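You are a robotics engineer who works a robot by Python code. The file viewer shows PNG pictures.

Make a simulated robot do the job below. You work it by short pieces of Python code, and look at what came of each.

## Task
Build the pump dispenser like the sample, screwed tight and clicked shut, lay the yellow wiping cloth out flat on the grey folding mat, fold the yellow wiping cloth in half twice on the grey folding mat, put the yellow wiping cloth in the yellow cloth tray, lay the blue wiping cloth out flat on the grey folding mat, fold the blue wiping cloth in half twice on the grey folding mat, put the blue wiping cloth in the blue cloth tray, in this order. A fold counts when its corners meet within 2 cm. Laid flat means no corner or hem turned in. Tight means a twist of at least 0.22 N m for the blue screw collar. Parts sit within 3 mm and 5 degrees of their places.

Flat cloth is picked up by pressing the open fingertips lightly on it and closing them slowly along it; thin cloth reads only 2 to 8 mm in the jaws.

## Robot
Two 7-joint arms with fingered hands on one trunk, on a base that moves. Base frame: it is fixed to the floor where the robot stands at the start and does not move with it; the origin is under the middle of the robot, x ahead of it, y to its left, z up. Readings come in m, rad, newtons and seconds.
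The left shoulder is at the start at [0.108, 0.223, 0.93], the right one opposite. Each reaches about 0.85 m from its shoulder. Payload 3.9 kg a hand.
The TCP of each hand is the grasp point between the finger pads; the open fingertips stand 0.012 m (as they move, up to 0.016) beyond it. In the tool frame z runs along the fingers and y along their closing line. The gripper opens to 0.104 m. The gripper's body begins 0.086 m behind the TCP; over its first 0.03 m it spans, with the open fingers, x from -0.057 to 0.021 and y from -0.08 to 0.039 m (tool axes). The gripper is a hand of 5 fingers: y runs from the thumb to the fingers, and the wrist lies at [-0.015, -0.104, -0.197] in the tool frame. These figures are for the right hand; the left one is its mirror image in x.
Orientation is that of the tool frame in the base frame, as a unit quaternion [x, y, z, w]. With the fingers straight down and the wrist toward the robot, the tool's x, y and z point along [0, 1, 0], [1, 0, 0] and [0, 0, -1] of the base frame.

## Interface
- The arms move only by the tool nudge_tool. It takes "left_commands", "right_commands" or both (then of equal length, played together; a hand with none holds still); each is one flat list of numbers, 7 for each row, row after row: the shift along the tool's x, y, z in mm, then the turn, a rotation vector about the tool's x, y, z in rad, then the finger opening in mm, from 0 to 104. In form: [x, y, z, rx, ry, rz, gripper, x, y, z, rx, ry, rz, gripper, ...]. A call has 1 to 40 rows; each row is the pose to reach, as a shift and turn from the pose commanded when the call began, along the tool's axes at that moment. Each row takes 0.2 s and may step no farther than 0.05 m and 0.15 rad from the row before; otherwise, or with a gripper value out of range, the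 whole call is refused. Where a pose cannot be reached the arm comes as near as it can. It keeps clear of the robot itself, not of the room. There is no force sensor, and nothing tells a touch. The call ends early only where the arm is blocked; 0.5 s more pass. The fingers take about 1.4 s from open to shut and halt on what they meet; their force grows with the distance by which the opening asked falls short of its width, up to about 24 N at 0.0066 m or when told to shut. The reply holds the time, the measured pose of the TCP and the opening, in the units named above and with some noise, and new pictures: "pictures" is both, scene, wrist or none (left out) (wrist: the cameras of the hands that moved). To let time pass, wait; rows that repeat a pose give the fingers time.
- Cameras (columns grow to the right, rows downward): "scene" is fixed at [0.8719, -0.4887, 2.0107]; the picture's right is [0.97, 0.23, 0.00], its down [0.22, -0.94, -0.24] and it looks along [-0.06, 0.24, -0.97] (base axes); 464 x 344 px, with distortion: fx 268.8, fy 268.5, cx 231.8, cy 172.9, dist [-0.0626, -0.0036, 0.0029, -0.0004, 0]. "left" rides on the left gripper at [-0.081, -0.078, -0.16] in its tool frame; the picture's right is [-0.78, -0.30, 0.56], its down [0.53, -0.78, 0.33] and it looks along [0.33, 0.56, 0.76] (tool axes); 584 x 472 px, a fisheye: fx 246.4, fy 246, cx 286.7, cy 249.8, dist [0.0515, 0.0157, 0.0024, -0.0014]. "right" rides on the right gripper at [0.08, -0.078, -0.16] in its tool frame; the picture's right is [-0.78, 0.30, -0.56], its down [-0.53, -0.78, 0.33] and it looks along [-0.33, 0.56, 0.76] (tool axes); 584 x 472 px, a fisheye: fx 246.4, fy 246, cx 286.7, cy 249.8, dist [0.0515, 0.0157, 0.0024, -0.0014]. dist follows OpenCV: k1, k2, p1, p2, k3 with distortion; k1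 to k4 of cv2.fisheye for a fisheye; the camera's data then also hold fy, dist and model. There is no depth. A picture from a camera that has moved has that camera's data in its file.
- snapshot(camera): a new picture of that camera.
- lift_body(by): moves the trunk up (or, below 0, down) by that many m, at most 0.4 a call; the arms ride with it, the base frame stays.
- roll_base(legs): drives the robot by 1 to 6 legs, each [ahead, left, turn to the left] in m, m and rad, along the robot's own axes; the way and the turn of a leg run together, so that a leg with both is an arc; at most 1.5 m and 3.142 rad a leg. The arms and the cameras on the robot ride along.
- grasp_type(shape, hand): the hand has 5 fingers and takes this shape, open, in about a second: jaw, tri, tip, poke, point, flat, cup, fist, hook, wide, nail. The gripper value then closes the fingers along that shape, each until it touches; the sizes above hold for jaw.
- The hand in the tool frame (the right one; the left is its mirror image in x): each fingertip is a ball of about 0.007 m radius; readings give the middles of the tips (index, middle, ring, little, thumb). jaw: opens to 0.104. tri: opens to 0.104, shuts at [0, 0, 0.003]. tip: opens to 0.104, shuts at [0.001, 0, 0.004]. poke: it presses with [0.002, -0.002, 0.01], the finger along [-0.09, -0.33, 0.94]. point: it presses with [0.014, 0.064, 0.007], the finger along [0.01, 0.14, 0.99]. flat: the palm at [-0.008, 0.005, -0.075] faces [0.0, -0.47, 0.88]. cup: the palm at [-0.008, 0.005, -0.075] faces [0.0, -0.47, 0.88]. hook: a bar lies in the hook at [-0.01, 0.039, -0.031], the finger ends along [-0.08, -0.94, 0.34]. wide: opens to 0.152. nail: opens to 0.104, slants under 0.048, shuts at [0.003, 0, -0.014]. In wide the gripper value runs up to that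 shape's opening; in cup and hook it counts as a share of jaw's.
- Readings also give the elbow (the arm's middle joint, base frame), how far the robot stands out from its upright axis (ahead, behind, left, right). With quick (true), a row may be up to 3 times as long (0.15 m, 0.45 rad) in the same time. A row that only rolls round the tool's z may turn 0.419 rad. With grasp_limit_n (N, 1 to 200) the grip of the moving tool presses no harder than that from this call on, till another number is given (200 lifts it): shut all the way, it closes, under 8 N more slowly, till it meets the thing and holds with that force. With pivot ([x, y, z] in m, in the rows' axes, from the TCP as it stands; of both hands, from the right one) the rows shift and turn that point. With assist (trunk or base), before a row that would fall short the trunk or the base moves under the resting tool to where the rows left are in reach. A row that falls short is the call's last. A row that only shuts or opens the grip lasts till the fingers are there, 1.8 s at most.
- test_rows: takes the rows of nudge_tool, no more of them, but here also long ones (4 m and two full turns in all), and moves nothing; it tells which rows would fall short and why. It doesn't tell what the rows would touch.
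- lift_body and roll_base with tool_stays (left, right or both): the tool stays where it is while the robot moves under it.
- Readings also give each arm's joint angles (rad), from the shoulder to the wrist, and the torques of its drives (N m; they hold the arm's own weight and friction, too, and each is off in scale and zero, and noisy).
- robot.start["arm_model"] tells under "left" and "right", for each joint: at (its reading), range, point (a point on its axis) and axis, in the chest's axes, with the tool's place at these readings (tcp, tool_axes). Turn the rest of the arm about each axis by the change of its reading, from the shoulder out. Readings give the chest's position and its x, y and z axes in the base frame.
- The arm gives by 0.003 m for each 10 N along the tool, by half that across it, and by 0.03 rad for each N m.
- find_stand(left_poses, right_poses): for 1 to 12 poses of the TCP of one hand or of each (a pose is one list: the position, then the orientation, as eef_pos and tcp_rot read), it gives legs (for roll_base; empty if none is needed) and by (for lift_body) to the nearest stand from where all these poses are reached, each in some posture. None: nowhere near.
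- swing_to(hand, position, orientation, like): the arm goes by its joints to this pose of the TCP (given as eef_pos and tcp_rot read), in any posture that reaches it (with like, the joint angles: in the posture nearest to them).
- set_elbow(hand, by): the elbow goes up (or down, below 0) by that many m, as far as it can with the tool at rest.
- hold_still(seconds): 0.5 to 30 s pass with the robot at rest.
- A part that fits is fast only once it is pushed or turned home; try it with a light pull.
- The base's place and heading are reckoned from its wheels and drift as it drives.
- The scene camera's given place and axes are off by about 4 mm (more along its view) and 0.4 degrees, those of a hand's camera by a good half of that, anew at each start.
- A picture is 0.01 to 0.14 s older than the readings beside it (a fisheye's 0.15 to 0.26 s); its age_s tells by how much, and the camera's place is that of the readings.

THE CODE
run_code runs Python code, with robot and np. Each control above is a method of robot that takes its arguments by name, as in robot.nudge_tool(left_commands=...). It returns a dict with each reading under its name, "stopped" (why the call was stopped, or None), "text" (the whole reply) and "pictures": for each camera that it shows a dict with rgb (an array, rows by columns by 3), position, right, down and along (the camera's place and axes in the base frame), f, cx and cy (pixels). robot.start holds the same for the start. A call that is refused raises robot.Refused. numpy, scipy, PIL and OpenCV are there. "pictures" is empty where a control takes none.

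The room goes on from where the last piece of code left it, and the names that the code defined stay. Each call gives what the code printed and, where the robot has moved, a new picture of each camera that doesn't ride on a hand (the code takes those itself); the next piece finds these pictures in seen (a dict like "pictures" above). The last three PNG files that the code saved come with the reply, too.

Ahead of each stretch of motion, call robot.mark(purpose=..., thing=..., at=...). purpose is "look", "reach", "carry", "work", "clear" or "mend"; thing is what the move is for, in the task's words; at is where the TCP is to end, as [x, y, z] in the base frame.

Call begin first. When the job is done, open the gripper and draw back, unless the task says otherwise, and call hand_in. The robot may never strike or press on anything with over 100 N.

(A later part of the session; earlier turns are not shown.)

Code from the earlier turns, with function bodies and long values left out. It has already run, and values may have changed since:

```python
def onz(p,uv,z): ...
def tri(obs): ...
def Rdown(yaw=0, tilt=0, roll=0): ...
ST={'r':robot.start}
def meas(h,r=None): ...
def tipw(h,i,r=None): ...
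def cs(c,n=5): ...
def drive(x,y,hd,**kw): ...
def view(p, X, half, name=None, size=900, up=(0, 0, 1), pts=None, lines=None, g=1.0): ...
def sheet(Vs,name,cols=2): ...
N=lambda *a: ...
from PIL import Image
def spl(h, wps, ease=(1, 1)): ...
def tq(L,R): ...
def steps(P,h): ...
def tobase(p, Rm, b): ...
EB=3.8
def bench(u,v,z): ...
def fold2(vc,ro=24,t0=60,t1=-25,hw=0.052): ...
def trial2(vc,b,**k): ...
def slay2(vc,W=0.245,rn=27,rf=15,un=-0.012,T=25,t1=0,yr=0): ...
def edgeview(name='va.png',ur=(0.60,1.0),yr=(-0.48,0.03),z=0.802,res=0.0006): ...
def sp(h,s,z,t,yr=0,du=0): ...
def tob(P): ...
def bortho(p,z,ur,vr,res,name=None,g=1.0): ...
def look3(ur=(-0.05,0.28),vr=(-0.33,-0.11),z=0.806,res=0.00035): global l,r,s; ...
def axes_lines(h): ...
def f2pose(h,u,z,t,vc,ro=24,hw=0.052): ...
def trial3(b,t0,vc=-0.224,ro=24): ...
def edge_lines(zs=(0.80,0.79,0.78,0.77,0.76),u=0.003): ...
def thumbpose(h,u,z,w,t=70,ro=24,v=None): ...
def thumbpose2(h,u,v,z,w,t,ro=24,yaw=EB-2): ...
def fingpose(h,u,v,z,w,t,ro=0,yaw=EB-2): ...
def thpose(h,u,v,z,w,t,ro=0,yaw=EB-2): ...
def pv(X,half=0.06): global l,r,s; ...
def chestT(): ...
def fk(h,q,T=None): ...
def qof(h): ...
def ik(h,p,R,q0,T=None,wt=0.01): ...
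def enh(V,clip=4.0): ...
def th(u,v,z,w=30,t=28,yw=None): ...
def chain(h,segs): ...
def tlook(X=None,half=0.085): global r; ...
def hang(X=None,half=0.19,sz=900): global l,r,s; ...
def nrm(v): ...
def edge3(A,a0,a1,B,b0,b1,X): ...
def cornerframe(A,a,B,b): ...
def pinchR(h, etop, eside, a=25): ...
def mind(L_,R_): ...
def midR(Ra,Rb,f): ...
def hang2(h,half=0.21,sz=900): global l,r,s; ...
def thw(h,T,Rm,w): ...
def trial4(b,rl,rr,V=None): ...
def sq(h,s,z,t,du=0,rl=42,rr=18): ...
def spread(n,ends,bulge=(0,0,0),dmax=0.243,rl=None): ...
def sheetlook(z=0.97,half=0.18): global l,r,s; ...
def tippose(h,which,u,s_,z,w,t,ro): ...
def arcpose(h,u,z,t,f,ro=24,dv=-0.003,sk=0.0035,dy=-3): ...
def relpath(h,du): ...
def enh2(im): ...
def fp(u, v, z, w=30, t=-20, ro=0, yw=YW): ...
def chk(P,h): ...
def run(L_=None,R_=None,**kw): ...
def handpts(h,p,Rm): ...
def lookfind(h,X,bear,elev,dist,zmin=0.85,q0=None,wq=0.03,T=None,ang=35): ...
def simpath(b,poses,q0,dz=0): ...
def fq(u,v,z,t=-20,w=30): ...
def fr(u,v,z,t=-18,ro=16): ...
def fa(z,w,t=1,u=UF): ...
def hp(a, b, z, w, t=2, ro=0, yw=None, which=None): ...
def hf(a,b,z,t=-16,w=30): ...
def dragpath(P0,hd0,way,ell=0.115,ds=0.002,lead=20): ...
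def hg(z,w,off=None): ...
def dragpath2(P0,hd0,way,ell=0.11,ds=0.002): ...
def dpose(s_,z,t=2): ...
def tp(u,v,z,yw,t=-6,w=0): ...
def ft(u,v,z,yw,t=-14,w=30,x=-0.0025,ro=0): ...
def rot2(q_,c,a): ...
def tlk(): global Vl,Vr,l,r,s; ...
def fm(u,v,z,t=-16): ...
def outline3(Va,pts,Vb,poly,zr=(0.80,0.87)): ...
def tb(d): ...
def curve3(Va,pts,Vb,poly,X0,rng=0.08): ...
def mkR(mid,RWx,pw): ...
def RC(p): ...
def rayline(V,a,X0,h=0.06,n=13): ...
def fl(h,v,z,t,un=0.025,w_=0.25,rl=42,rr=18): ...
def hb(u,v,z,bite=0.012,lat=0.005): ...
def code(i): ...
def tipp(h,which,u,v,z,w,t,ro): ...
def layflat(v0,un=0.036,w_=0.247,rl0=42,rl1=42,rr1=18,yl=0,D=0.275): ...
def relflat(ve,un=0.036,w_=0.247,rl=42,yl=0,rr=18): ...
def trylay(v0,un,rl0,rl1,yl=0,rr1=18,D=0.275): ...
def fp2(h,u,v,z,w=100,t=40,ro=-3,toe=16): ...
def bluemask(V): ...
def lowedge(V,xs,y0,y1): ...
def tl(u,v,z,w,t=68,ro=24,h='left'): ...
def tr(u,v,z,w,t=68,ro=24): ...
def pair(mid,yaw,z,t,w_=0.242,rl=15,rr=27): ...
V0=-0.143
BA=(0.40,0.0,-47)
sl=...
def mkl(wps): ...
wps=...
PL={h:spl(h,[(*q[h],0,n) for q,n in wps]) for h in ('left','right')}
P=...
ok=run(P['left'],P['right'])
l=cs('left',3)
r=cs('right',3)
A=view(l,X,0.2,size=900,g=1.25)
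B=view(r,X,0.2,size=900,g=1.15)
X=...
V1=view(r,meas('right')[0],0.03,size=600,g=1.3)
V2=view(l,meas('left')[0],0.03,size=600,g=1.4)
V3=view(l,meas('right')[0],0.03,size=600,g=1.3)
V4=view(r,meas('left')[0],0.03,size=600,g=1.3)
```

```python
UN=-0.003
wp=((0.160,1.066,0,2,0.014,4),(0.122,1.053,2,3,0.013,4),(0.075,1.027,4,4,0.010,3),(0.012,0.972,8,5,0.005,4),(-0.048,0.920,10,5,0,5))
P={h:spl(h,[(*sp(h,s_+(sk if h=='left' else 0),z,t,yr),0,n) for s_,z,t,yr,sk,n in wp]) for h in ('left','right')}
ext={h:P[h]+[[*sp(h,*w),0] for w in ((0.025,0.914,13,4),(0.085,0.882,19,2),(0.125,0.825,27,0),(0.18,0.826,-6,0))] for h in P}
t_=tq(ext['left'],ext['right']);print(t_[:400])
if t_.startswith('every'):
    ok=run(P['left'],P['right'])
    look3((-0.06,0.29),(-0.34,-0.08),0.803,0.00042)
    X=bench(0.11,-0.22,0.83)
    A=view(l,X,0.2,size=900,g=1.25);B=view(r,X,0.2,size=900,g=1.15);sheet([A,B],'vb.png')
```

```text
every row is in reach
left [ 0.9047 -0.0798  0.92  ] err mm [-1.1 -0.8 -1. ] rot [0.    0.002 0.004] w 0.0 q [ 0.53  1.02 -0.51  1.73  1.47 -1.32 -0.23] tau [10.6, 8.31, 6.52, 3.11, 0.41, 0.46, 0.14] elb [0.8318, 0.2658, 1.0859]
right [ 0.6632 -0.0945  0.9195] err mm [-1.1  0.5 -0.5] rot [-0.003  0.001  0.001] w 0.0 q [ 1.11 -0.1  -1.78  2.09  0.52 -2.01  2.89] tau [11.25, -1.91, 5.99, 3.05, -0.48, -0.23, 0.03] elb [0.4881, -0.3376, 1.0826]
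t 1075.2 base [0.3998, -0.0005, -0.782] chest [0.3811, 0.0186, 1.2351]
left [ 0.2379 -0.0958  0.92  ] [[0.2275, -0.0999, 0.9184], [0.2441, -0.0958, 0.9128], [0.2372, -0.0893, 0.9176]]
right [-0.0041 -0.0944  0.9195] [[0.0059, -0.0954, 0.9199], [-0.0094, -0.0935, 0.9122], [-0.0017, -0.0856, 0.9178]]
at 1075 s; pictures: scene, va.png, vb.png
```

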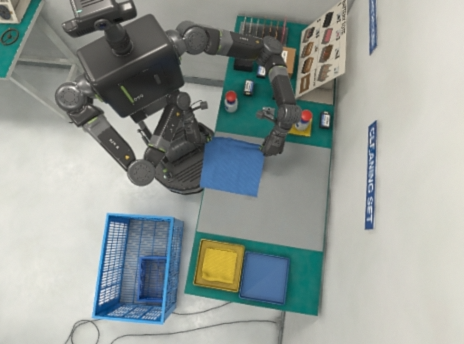

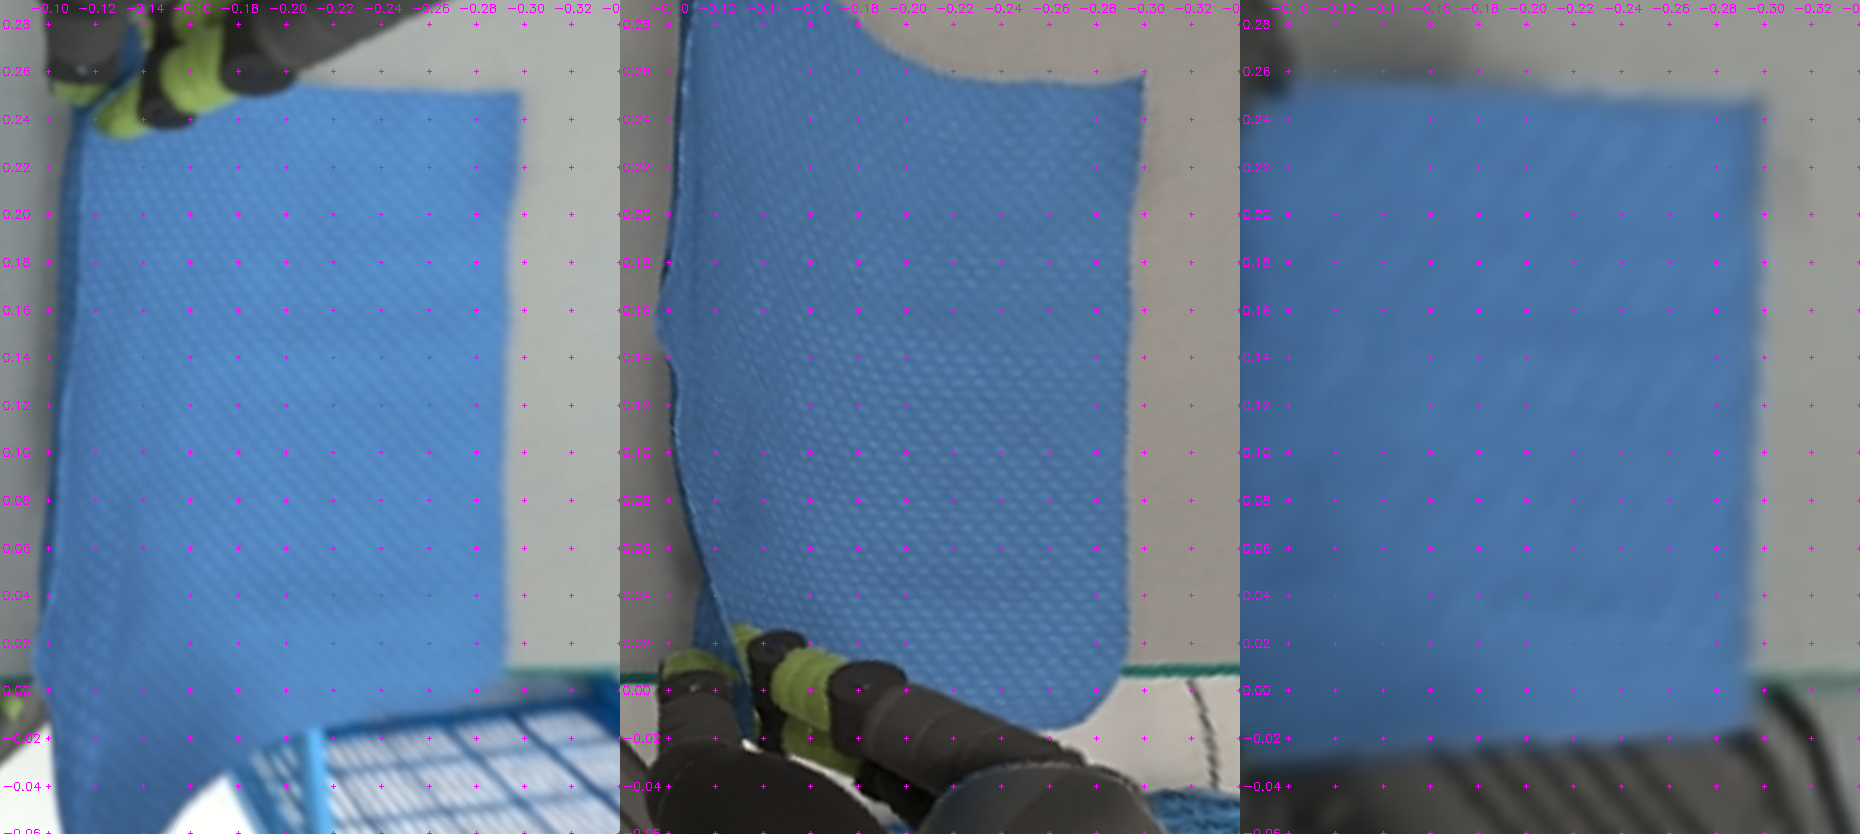

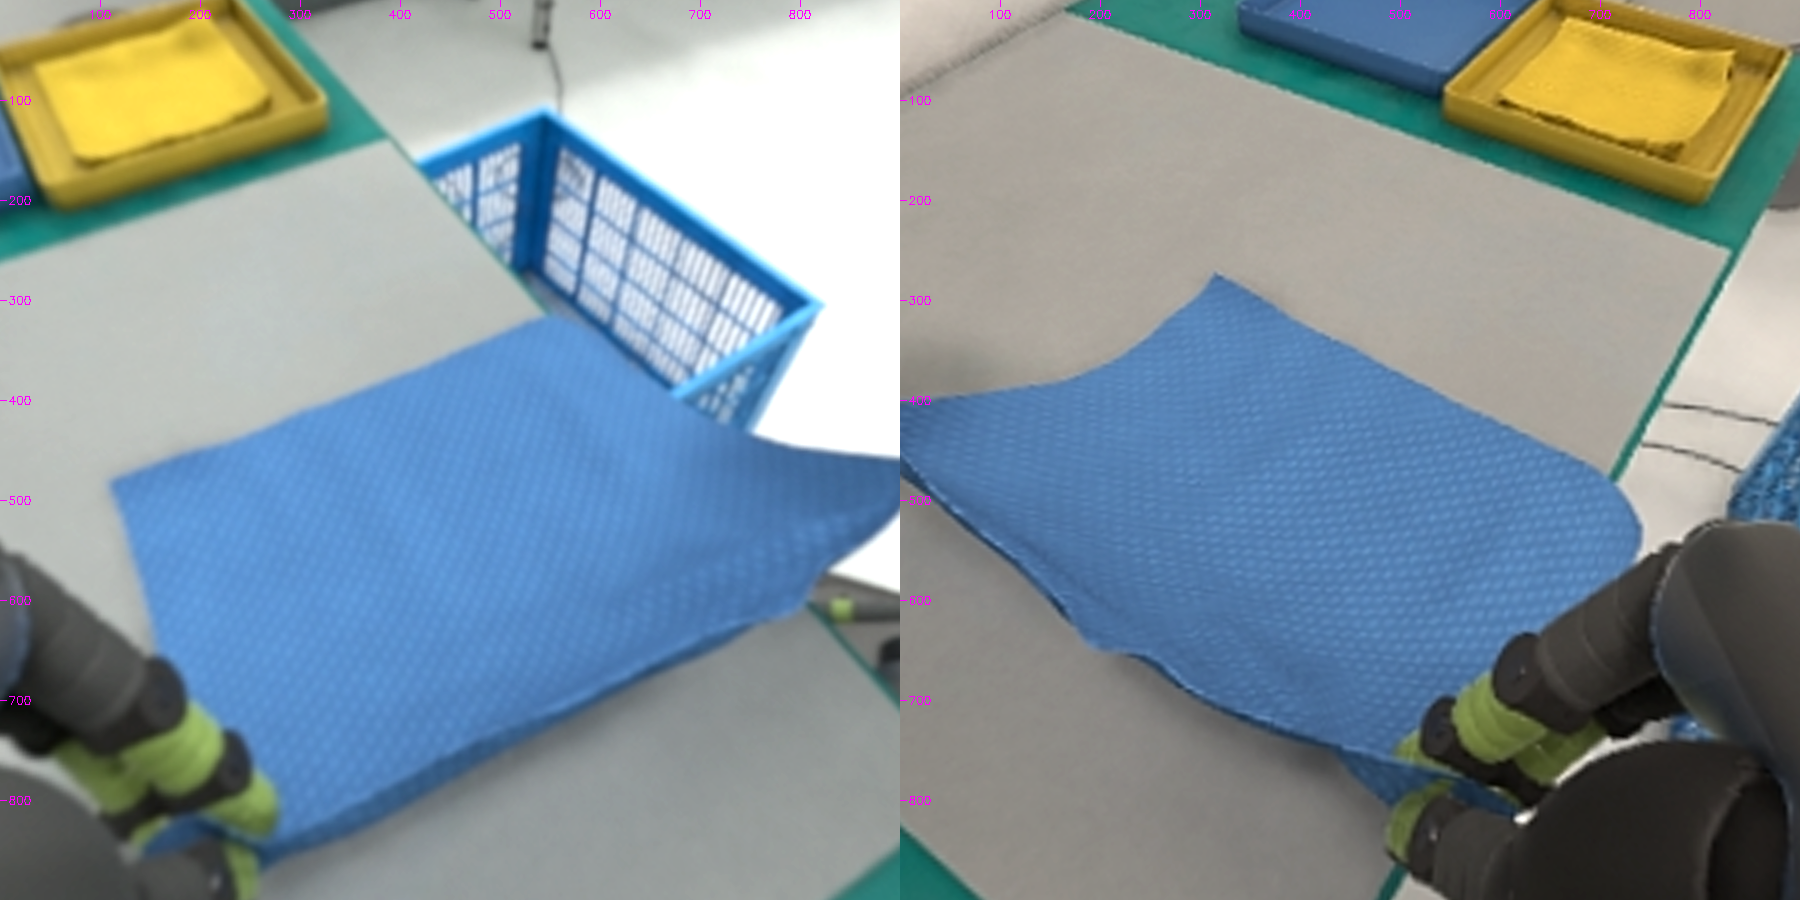

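```python
SH={'left':0.153,'right':0.149}
P={h:spl(h,[(*sp(h,SH[h]+ds,z,t,yr,-0.001),0,n) for ds,z,t,yr,n in ((-0.125,0.914,13,4,5),(-0.066,0.882,19,2,4),(-0.039,0.848,24,0,3),(-0.029,0.829,27,0,3))]) for h in ('left','right')}
ok=run(P['left'],P['right'])
look3((-0.06,0.29),(-0.34,-0.11),0.804,0.00038)
X=bench(0.11,-0.23,0.81)
A=view(l,X,0.17,size=900,g=1.25);B=view(r,X,0.17,size=900,g=1.15);sheet([A,B],'vb.png')
print(tob(l['position']),tob(r['position']))
```

```text
left [ 0.9155 -0.2521  0.8285] err mm [-0.7 -1.5 -1.5] rot [-0.004 -0.005 -0.001] w 0.0 q [ 1.    0.33 -0.86  0.81  1.12 -1.42 -0.31] tau [17.35, 1.21, 3.99, 4.19, 0.23, 0.34, 0.06] elb [0.8201, 0.0233, 1.0731]
right [ 0.673  -0.2626  0.8297] err mm [-1.4  0.1  0.7] rot [-0.007  0.001  0.001] w 0.0 q [ 1.01  0.48 -1.64  1.95  0.56 -1.33  2.57] tau [13.44, 0.5, 6.38, 3.81, -0.48, 0.07, 0.13] elb [0.3348, -0.4414, 1.0714]
t 1078.7 base [0.3998, -0.0005, -0.782] chest [0.382, 0.0166, 1.2334]
left [ 0.2372 -0.2684  0.8285] [[0.2269, -0.2719, 0.8258], [0.2436, -0.2664, 0.8216], [0.2359, -0.2634, 0.8286]]
right [-0.0054 -0.2628  0.8297] [[0.0047, -0.2653, 0.8289], [-0.0106, -0.2594, 0.8231], [-0.0021, -0.2551, 0.8299]]
[ 0.2013 -0.2779  1.0186] [-0.004  -0.2733  1.0257]
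at 1079 s; pictures: scene, va.png, vb.png
```

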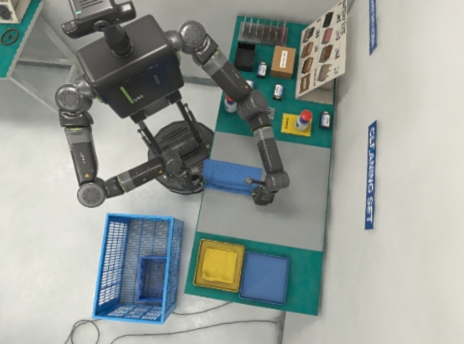

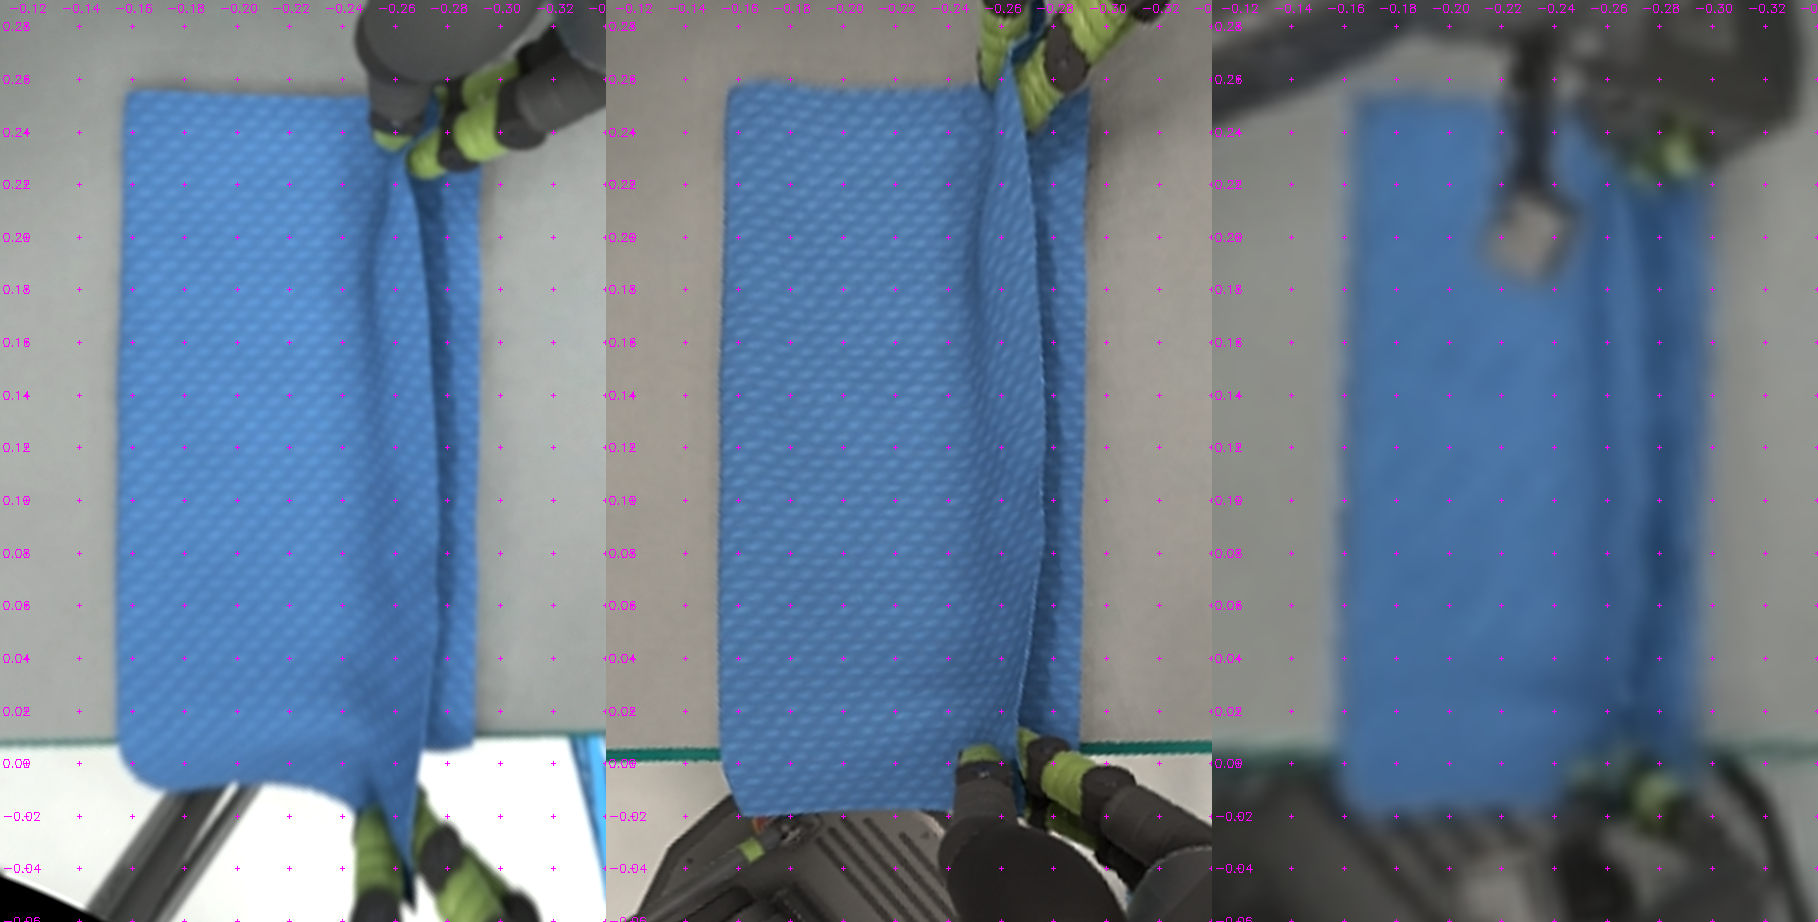

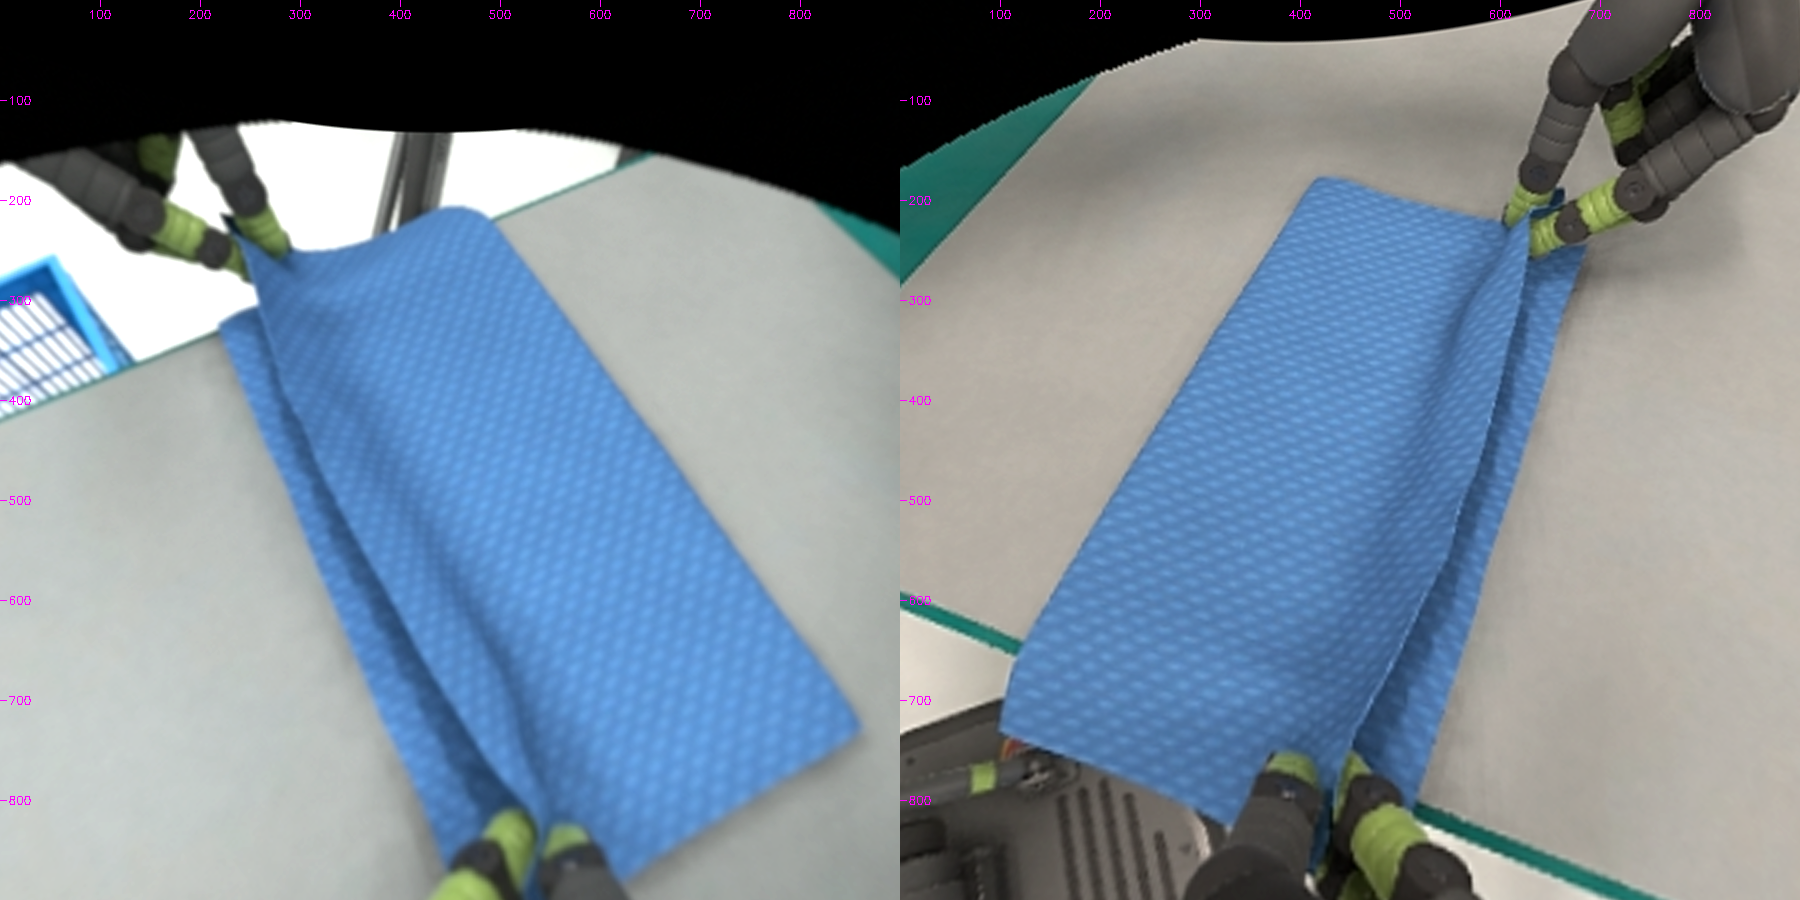

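```python
def thp(h,u,s_,z,w,t,ro):
    Rm=Rdown(EB-90,-t,-ro if h=='left' else ro)
    return bench(u,V0-s_,z)-Rm@[0,-(w/2000+0.007),0.003],Rm,w
L_=spl('left',[(*thp('left',u,s_,z,w,t,ro),n) for u,s_,z,w,t,ro,n in ((0.2365,0.119,0.8275,16,19,14,3),(0.236,0.127,0.8235,30,4,12,3),(0.235,0.147,0.8215,30,-5,10,3),(0.235,0.165,0.824,30,-6,10,2),(0.232,0.170,0.86,30,-5,12,2),(0.21,0.165,0.905,30,0,15,3))])
R_=spl('right',[(*thp('right',u,s_,z,w,t,ro),n) for u,s_,z,w,t,ro,n in ((-0.001,0.112,0.827,16,19,26,3),(0.001,0.121,0.822,30,4,24,3),(0.004,0.143,0.8195,30,-5,22,3),(0.006,0.162,0.822,30,-6,22,2),(0.010,0.168,0.86,30,-5,22,2),(0.02,0.165,0.905,30,0,24,3))])
robot.mark(purpose='clear',thing='blue wiping cloth',at=[float(x) for x in R_[-1][0]])
ok=run(L_,R_)
look3((-0.06,0.29),(-0.34,-0.11),0.805,0.00038)
X=bench(0.11,-0.25,0.81)
A=view(l,X,0.17,size=900,g=1.25);B=view(r,X,0.17,size=900,g=1.15);sheet([A,B],'vb.png')
print(tob(l['position']),tob(r['position']))
```

```text
left [ 0.8918 -0.315   0.9078] err mm [-1.4  0.3 -0.1] rot [0.005 0.001 0.004] w 0.0286 q [ 0.88  0.45 -0.71  1.22  1.22 -1.2  -0.24] tau [16.13, 2.79, 5.4, 4.85, 0.5, 0.74, 0.05] elb [0.8262, 0.0706, 1.054]
right [ 0.7011 -0.3278  0.9088] err mm [-0.5  0.2  1.1] rot [-0.003  0.002 -0.004] w 0.0292 q [ 1.22  0.36 -1.7   1.96  0.44 -1.7   2.49] tau [14.05, 0.97, 7.11, 2.43, -0.77, -0.21, 0.1] elb [0.3912, -0.4442, 1.1204]
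t 1082.5 base [0.3998, -0.0005, -0.782] chest [0.3824, 0.0168, 1.2337]
left [ 0.2094 -0.3296  0.9078] [[0.2004, -0.3513, 0.9063], [0.2171, -0.3518, 0.9011], [0.2086, -0.3069, 0.9054]]
right [ 0.0183 -0.3297  0.9088] [[0.0278, -0.3522, 0.9083], [0.0119, -0.3512, 0.9011], [0.0201, -0.3075, 0.906]]
[ 0.1744 -0.2535  1.0825] [ 0.0302 -0.2496  1.0892]
at 1083 s; pictures: scene, va.png, vb.png
```

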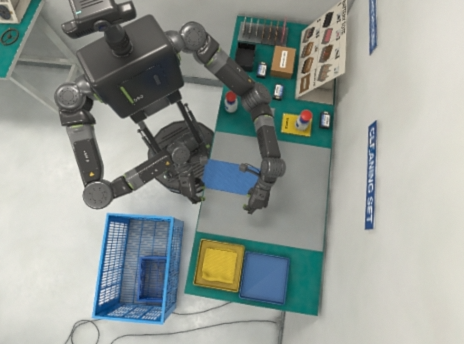

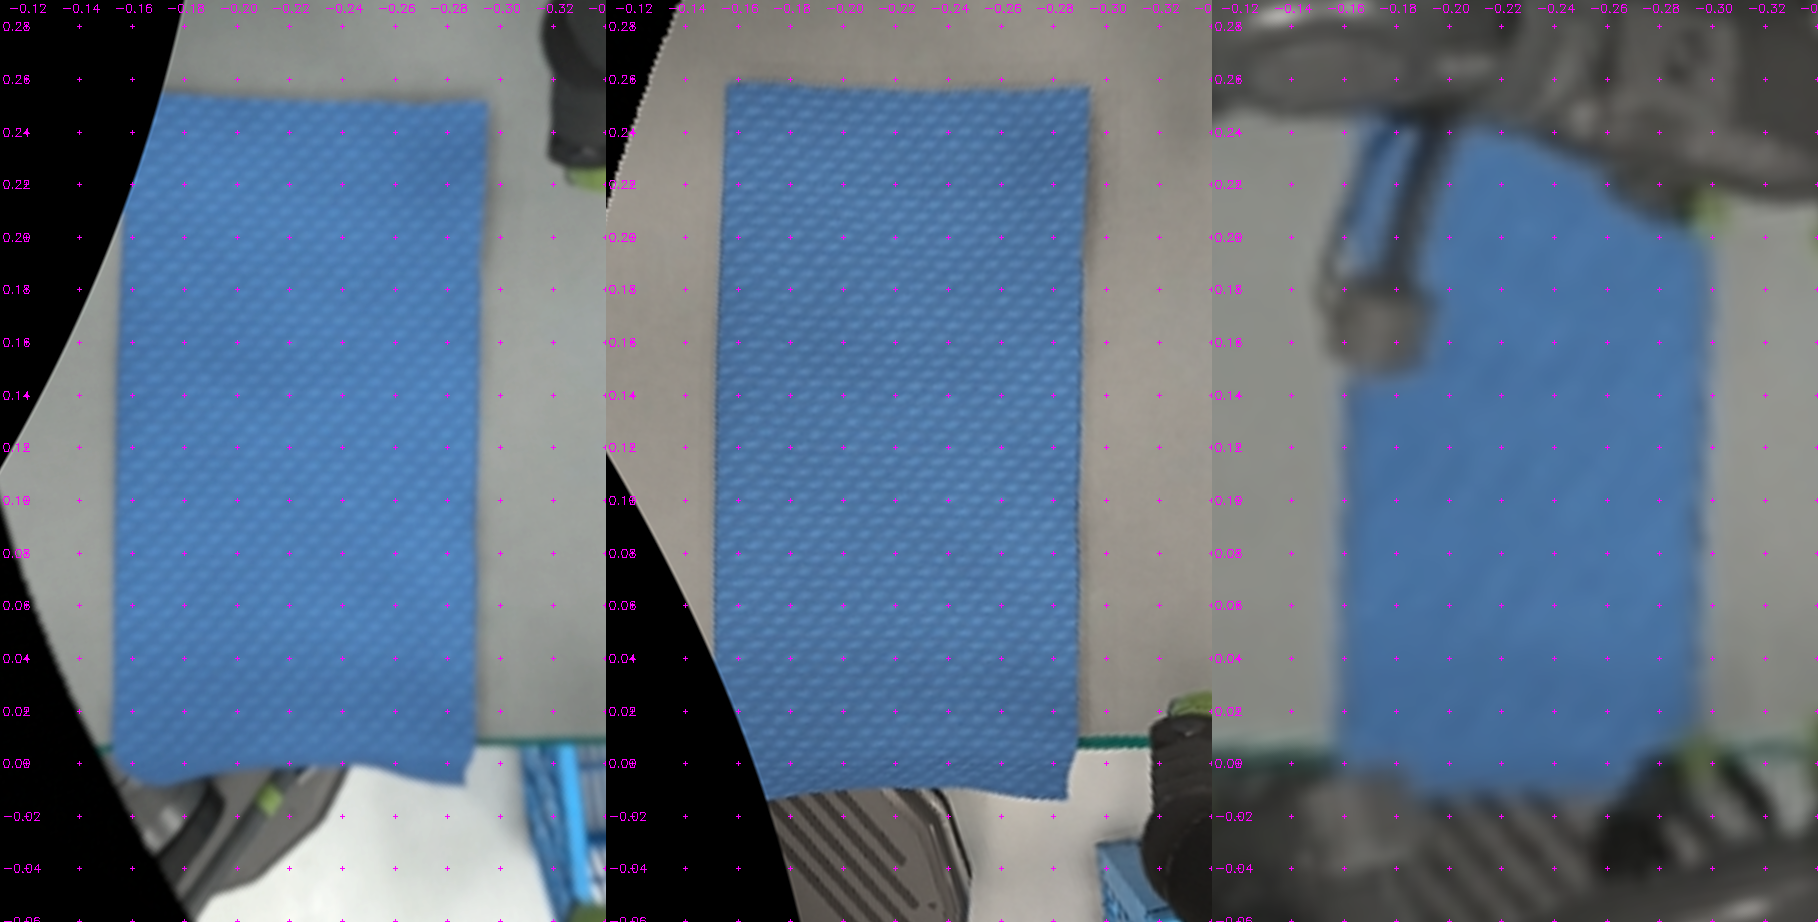

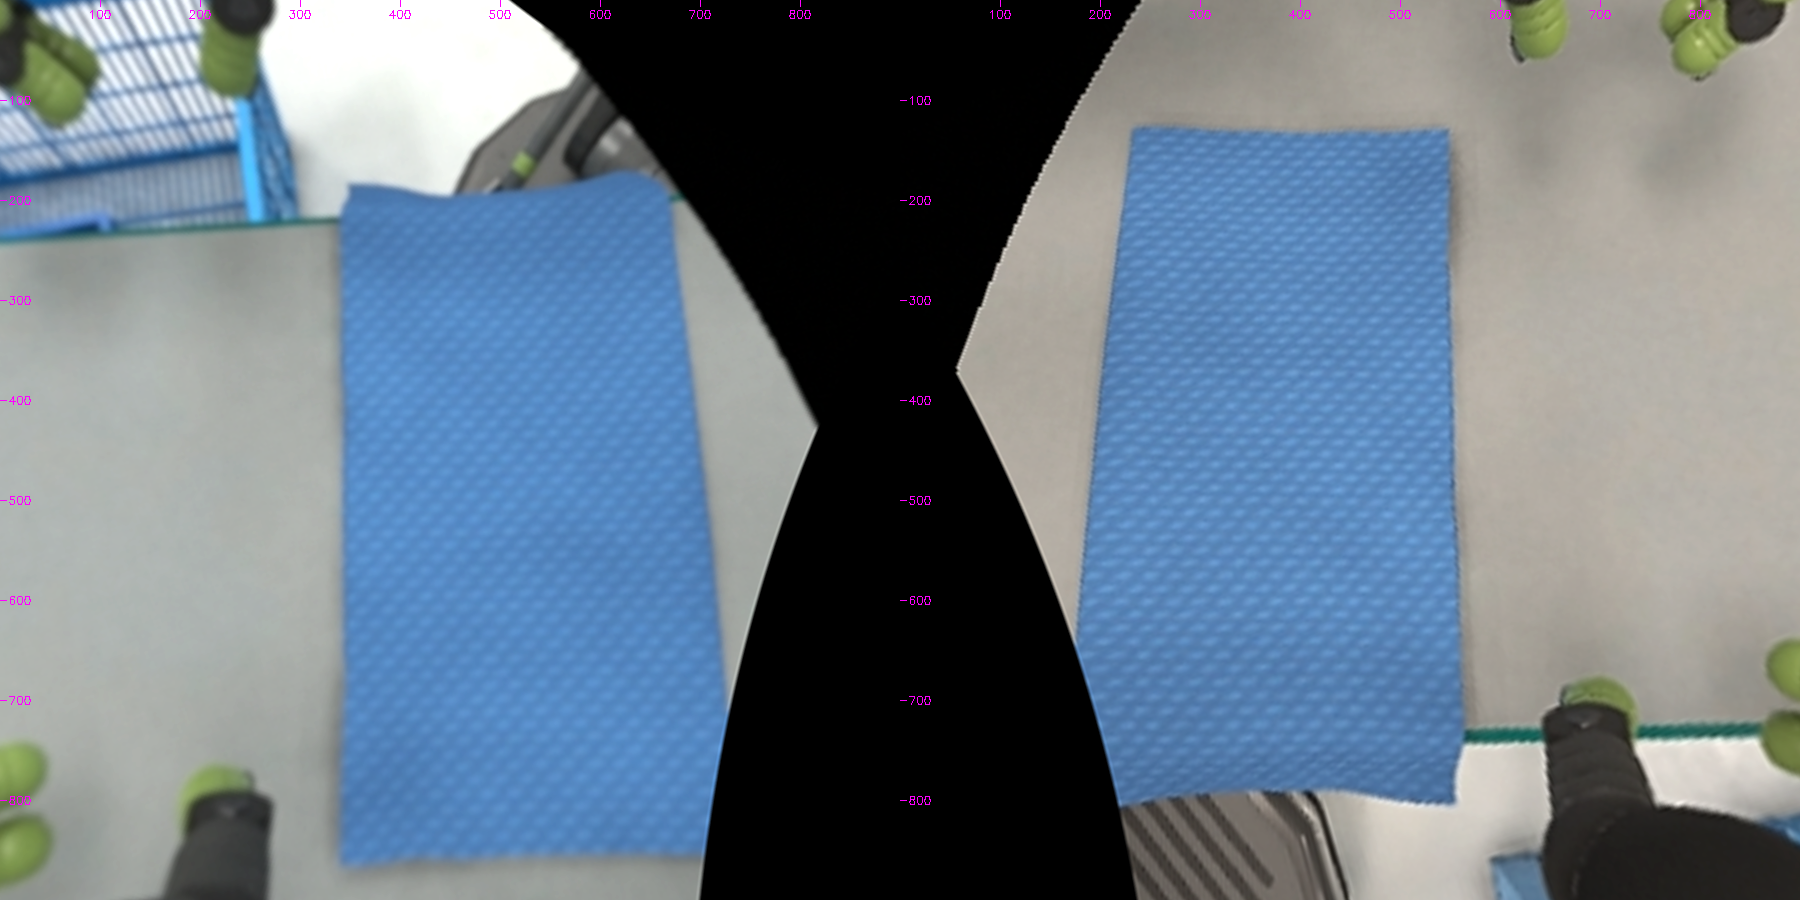

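```python
VH={'left':-0.172,'right':-0.271};VC=-0.2215
def trial4(b):
    out={}
    for h in ('left','right'):
        w=[(*tobase(*f2pose(h,0.035,0.90,33,VC,24,0.062),b),42,8),(*tobase(*f2pose(h,-0.045,0.85,60,VC,24,0.054),b),50,5),(*tobase(*f2pose(h,-0.042,0.80,68,VC),b),50,3)]
        w+=[(*tobase(*thumbpose(h,u,z,g,68)[:2],b),g,1) for u,z,g in ((-0.0095,0.762,50),(-0.0125,0.80,0))]
        w+=[(*tobase(*arcpose(h,*a)[:2],b),0,3) for a in ((-0.006,0.832,58,0.05),(0.035,0.882,33,0.25),(0.107,0.913,3,0.55),(0.159,0.898,-14,0.8),(0.22,0.831,-28,1),(0.28,0.83,7,1))]
        out[h]=spl(h,w)
    return tq(out['left'],out['right'])
for b in ((0.39,-0.135,0),(0.37,-0.135,0),(0.39,-0.135,8)): print(b,trial4(b)[:250])
```

```text
(0.39, -0.135, 0) left hand would fall short: row 11, 12, 13, 14, 15, 16 (row 11: the arm would meet the robot's body; short by 0.022 m and 0.087 rad; another posture of the arm reaches the last pose; with assist the robot looks for a place from which the rows are in 
(0.37, -0.135, 0) every row is in reach
(0.39, -0.135, 8) left hand would fall short: row 11, 12, 13, 14, 15 (row 11: the arm would meet the robot's body; short by 0.021 m and 0.087 rad; the last pose is in reach with the trunk moved by -0.05 m; with assist the robot looks for a place from which the rows ar
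at 1083 s; pictures: scene
```

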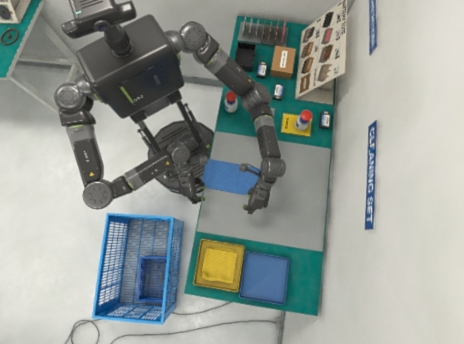

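```python
robot.mark(purpose='reach',thing='near end of the once-folded blue wiping cloth',at=bench(-0.012,-0.222,0.808).round(3).tolist())
drive(0.36,-0.135,2)
P={}
for h in ('left','right'):
    P[h]=spl(h,[(*f2pose(h,0.035,0.90,33,VC,24,0.062),42,8),(*f2pose(h,-0.045,0.85,60,VC,24,0.054),50,5),(*f2pose(h,-0.045,0.80,68,VC),50,3)])
    print(h,steps(P[h],h))
print(mind(P['left'],P['right']))
for h in P: print([np.round(tob(a[0]+a[1]@[0,-a[2]/2000-0.007,0.003]),3).tolist() for a in P[h][6:]])
print(tq(P['left'],P['right']))
look3((-0.06,0.29),(-0.34,-0.11),0.805,0.00038)
```

```text
left [0.9265 0.0108 0.9065] err mm [0. 0. 0.] rot [0. 0. 0.] w 0.0286 q [ 0.88  0.45 -0.71  1.22  1.22 -1.19 -0.25] tau [16.9, 2.63, 5.03, 5.17, 0.42, 0.69, 0.12] elb [0.604, 0.2253, 1.054]
right [ 0.804  -0.1367  0.9095] err mm [0. 0. 0.] rot [0. 0. 0.] w 0.0292 q [ 1.22  0.36 -1.7   1.96  0.44 -1.7   2.5 ] tau [14.04, 0.89, 6.91, 2.59, -0.78, -0.25, 0.05] elb [0.674, -0.4477, 1.122]
t 1085.2 base [0.3562, -0.1356, 0.031] chest [0.3358, -0.1335, 1.2349]
left (np.float64(0.043449625678638845), 0.11466543411425574)
right (np.float64(0.02766152113845688), 0.11775275094229858)
[0.144 0.137 0.128 0.121 0.115 0.111 0.109 0.108 0.104 0.1   0.097 0.094 0.092 0.09  0.089 0.088]
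[[0.037, -0.15, 0.886], [0.013, -0.161, 0.882], [-0.007, -0.163, 0.876], [-0.027, -0.165, 0.865], [-0.044, -0.167, 0.851], [-0.056, -0.168, 0.836], [-0.059, -0.169, 0.821], [-0.057, -0.17, 0.803], [-0.056, -0.17, 0.782], [-0.054, -0.171, 0.769]]
[[0.027, -0.276, 0.887], [0.013, -0.282, 0.882], [-0.003, -0.281, 0.875], [-0.022, -0.279, 0.864], [-0.041, -0.277, 0.851], [-0.055, -0.275, 0.836], [-0.059, -0.274, 0.821], [-0.057, -0.274, 0.803], [-0.056, -0.273, 0.782], [-0.054, -0.272, 0.769]]
every row is in reach
left [ 0.2656 -0.0068  0.9065] [[0.2753, -0.0283, 0.905], [0.2871, -0.0164, 0.8998], [0.2485, 0.0081, 0.9041]]
right [ 0.1336 -0.1459  0.9095] [[0.1565, -0.1543, 0.909], [0.145, -0.1652, 0.9017], [0.1186, -0.1293, 0.9068]]
at 1085 s; pictures: scene, va.png
```

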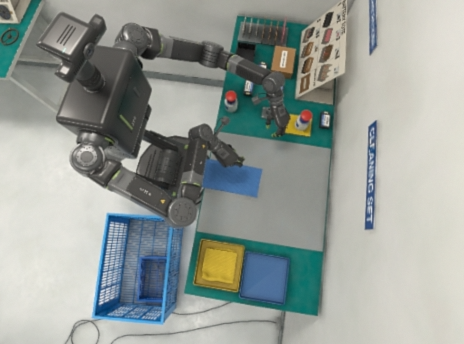

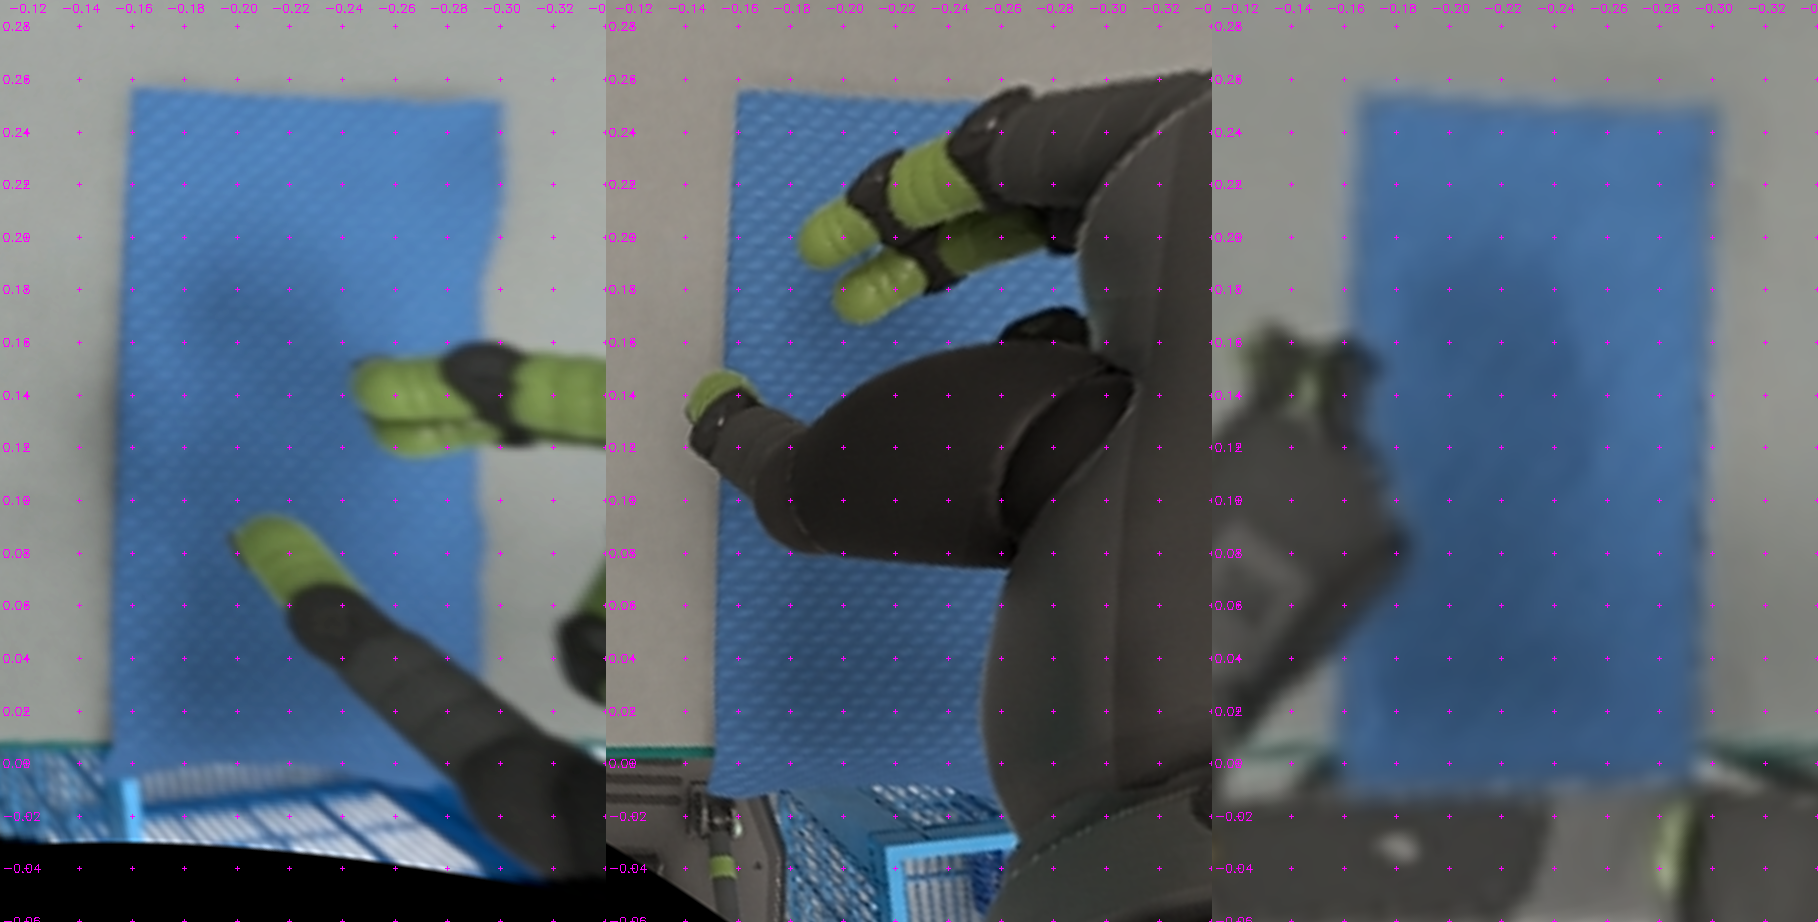

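```python
for h in ('left','right'):
    P[h]=spl(h,[(*f2pose(h,0.035,0.90,33,VC,24,0.062),42,9),(*f2pose(h,-0.042,0.85,60,VC,24,0.054),50,5),(*f2pose(h,-0.040,0.797,68,VC),50,4)])
ok=run(P['left'],P['right'])
l=cs('left',5);r=cs('right',5)
A=view(l,bench(-0.005,VC,0.79),0.09,size=900,g=1.3);B=view(r,bench(-0.005,VC,0.79),0.09,size=900,g=1.25)
sheet([A,B],'va.png');print(tob(l['position']),tob(r['position']))
for h in ('left','right'): print(h,tob(meas(h)[0]),[np.round(tob(tipw(h,i)),4).tolist() for i in (0,1,4)])
```

```text
left [ 0.6337 -0.1728  0.7973] err mm [ 1.4 -1.   0.3] rot [-0.    -0.004 -0.003] w 0.0488 q [ 0.07  0.3  -1.49  1.4  -1.93 -1.34  2.31] tau [2.08, -0.8, 0.75, 6.05, -1.01, -0.65, 0.05] elb [0.3867, 0.1665, 0.9166]
right [ 0.6399 -0.2739  0.7957] err mm [ 0.7  1.6 -1.3] rot [0.002 0.002 0.003] w 0.0488 q [ 0.46  0.74 -2.04  1.56 -1.71 -1.68  2.59] tau [5.03, 5.57, 2.29, 3.79, -0.68, -0.9, 0.05] elb [0.4907, -0.5595, 1.0027]
t 1091.3 base [0.3561, -0.1356, 0.031] chest [0.3315, -0.1354, 1.2368]
[-0.2326 -0.1788  0.792 ] [-0.2352 -0.2623  0.7908]
left [-0.0387 -0.1706  0.7973] [[-0.0269, -0.1809, 0.8276], [-0.0202, -0.1651, 0.8246], [-0.049, -0.1723, 0.7651]]
right [-0.0392 -0.2719  0.7957] [[-0.0273, -0.2622, 0.8244], [-0.0203, -0.2783, 0.8227], [-0.0483, -0.271, 0.7643]]
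at 1091 s; pictures: scene, va.png
```

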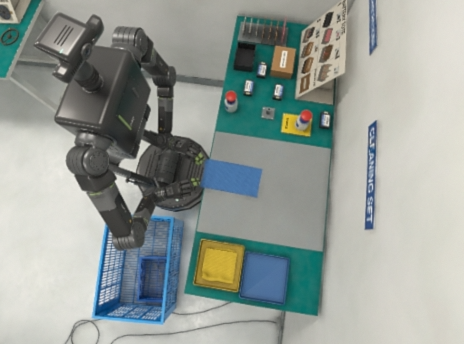

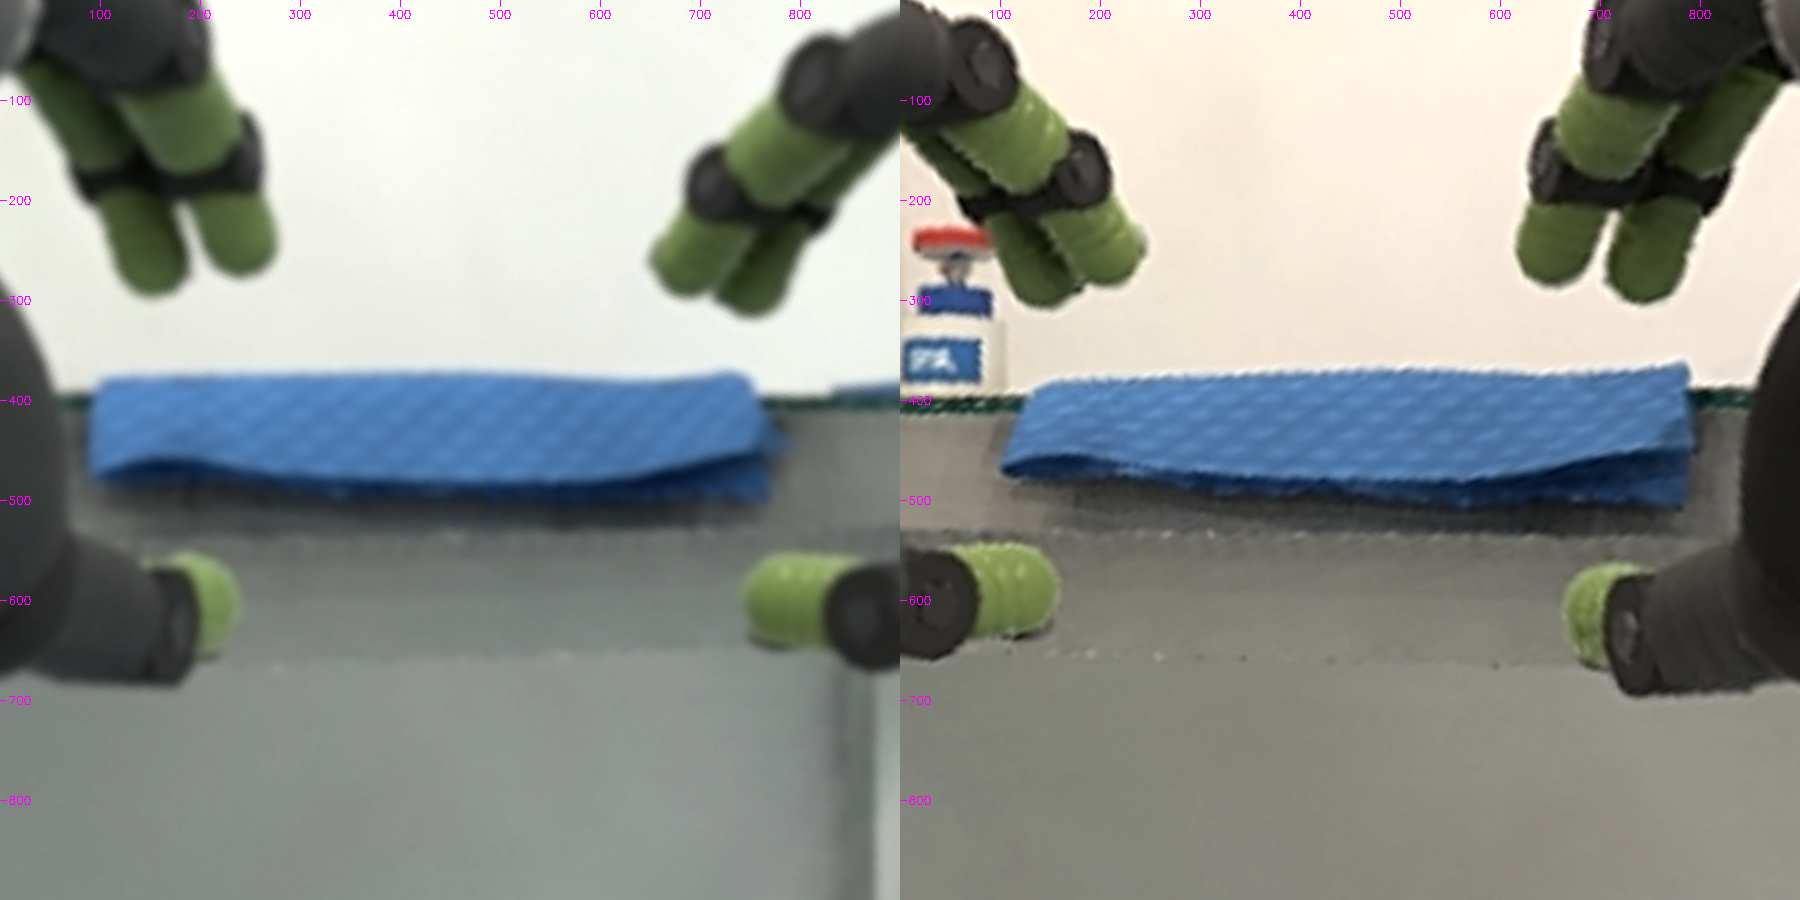

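```python
for nm,a,b in (('crease tip',(93,474),(100,470)),('top corner',(770,452),(797,449)),('low corner',(768,502),(783,508)),('top shoulder',(745,373),(787,363))):
    X,e=tri([(A,a),(B,b)]);print(nm,tob(X).round(4),np.round(e,1).tolist())
A2=view(l,bench(-0.01,-0.275,0.788),0.03,size=600,g=1.6);B2=view(r,bench(-0.01,-0.275,0.788),0.03,size=600,g=1.6)
A3=view(l,bench(-0.01,-0.17,0.788),0.03,size=600,g=1.6);B3=view(r,bench(-0.01,-0.17,0.788),0.03,size=600,g=1.6)
sheet([A3,A2,B3,B2],'va.png')
s=cs('scene',8);bortho(s,0.79,(-0.05,0.04),(-0.33,-0.12),0.0002,'vb.png');
```

```text
crease tip [-0.0214 -0.1547  0.7861] [[0.0, -0.2], [-0.0, 0.1]]
top corner [-0.0096 -0.2879  0.7899] [[0.0, -1.7], [-0.0, 1.9]]
low corner [-0.015  -0.2849  0.7795] [[-0.0, -0.0], [-0.0, 0.0]]
top shoulder [ 0.0008 -0.2872  0.8067] [[0.1, -1.3], [-0.0, 1.5]]
at 1091 s; pictures: va.png, vb.png
```

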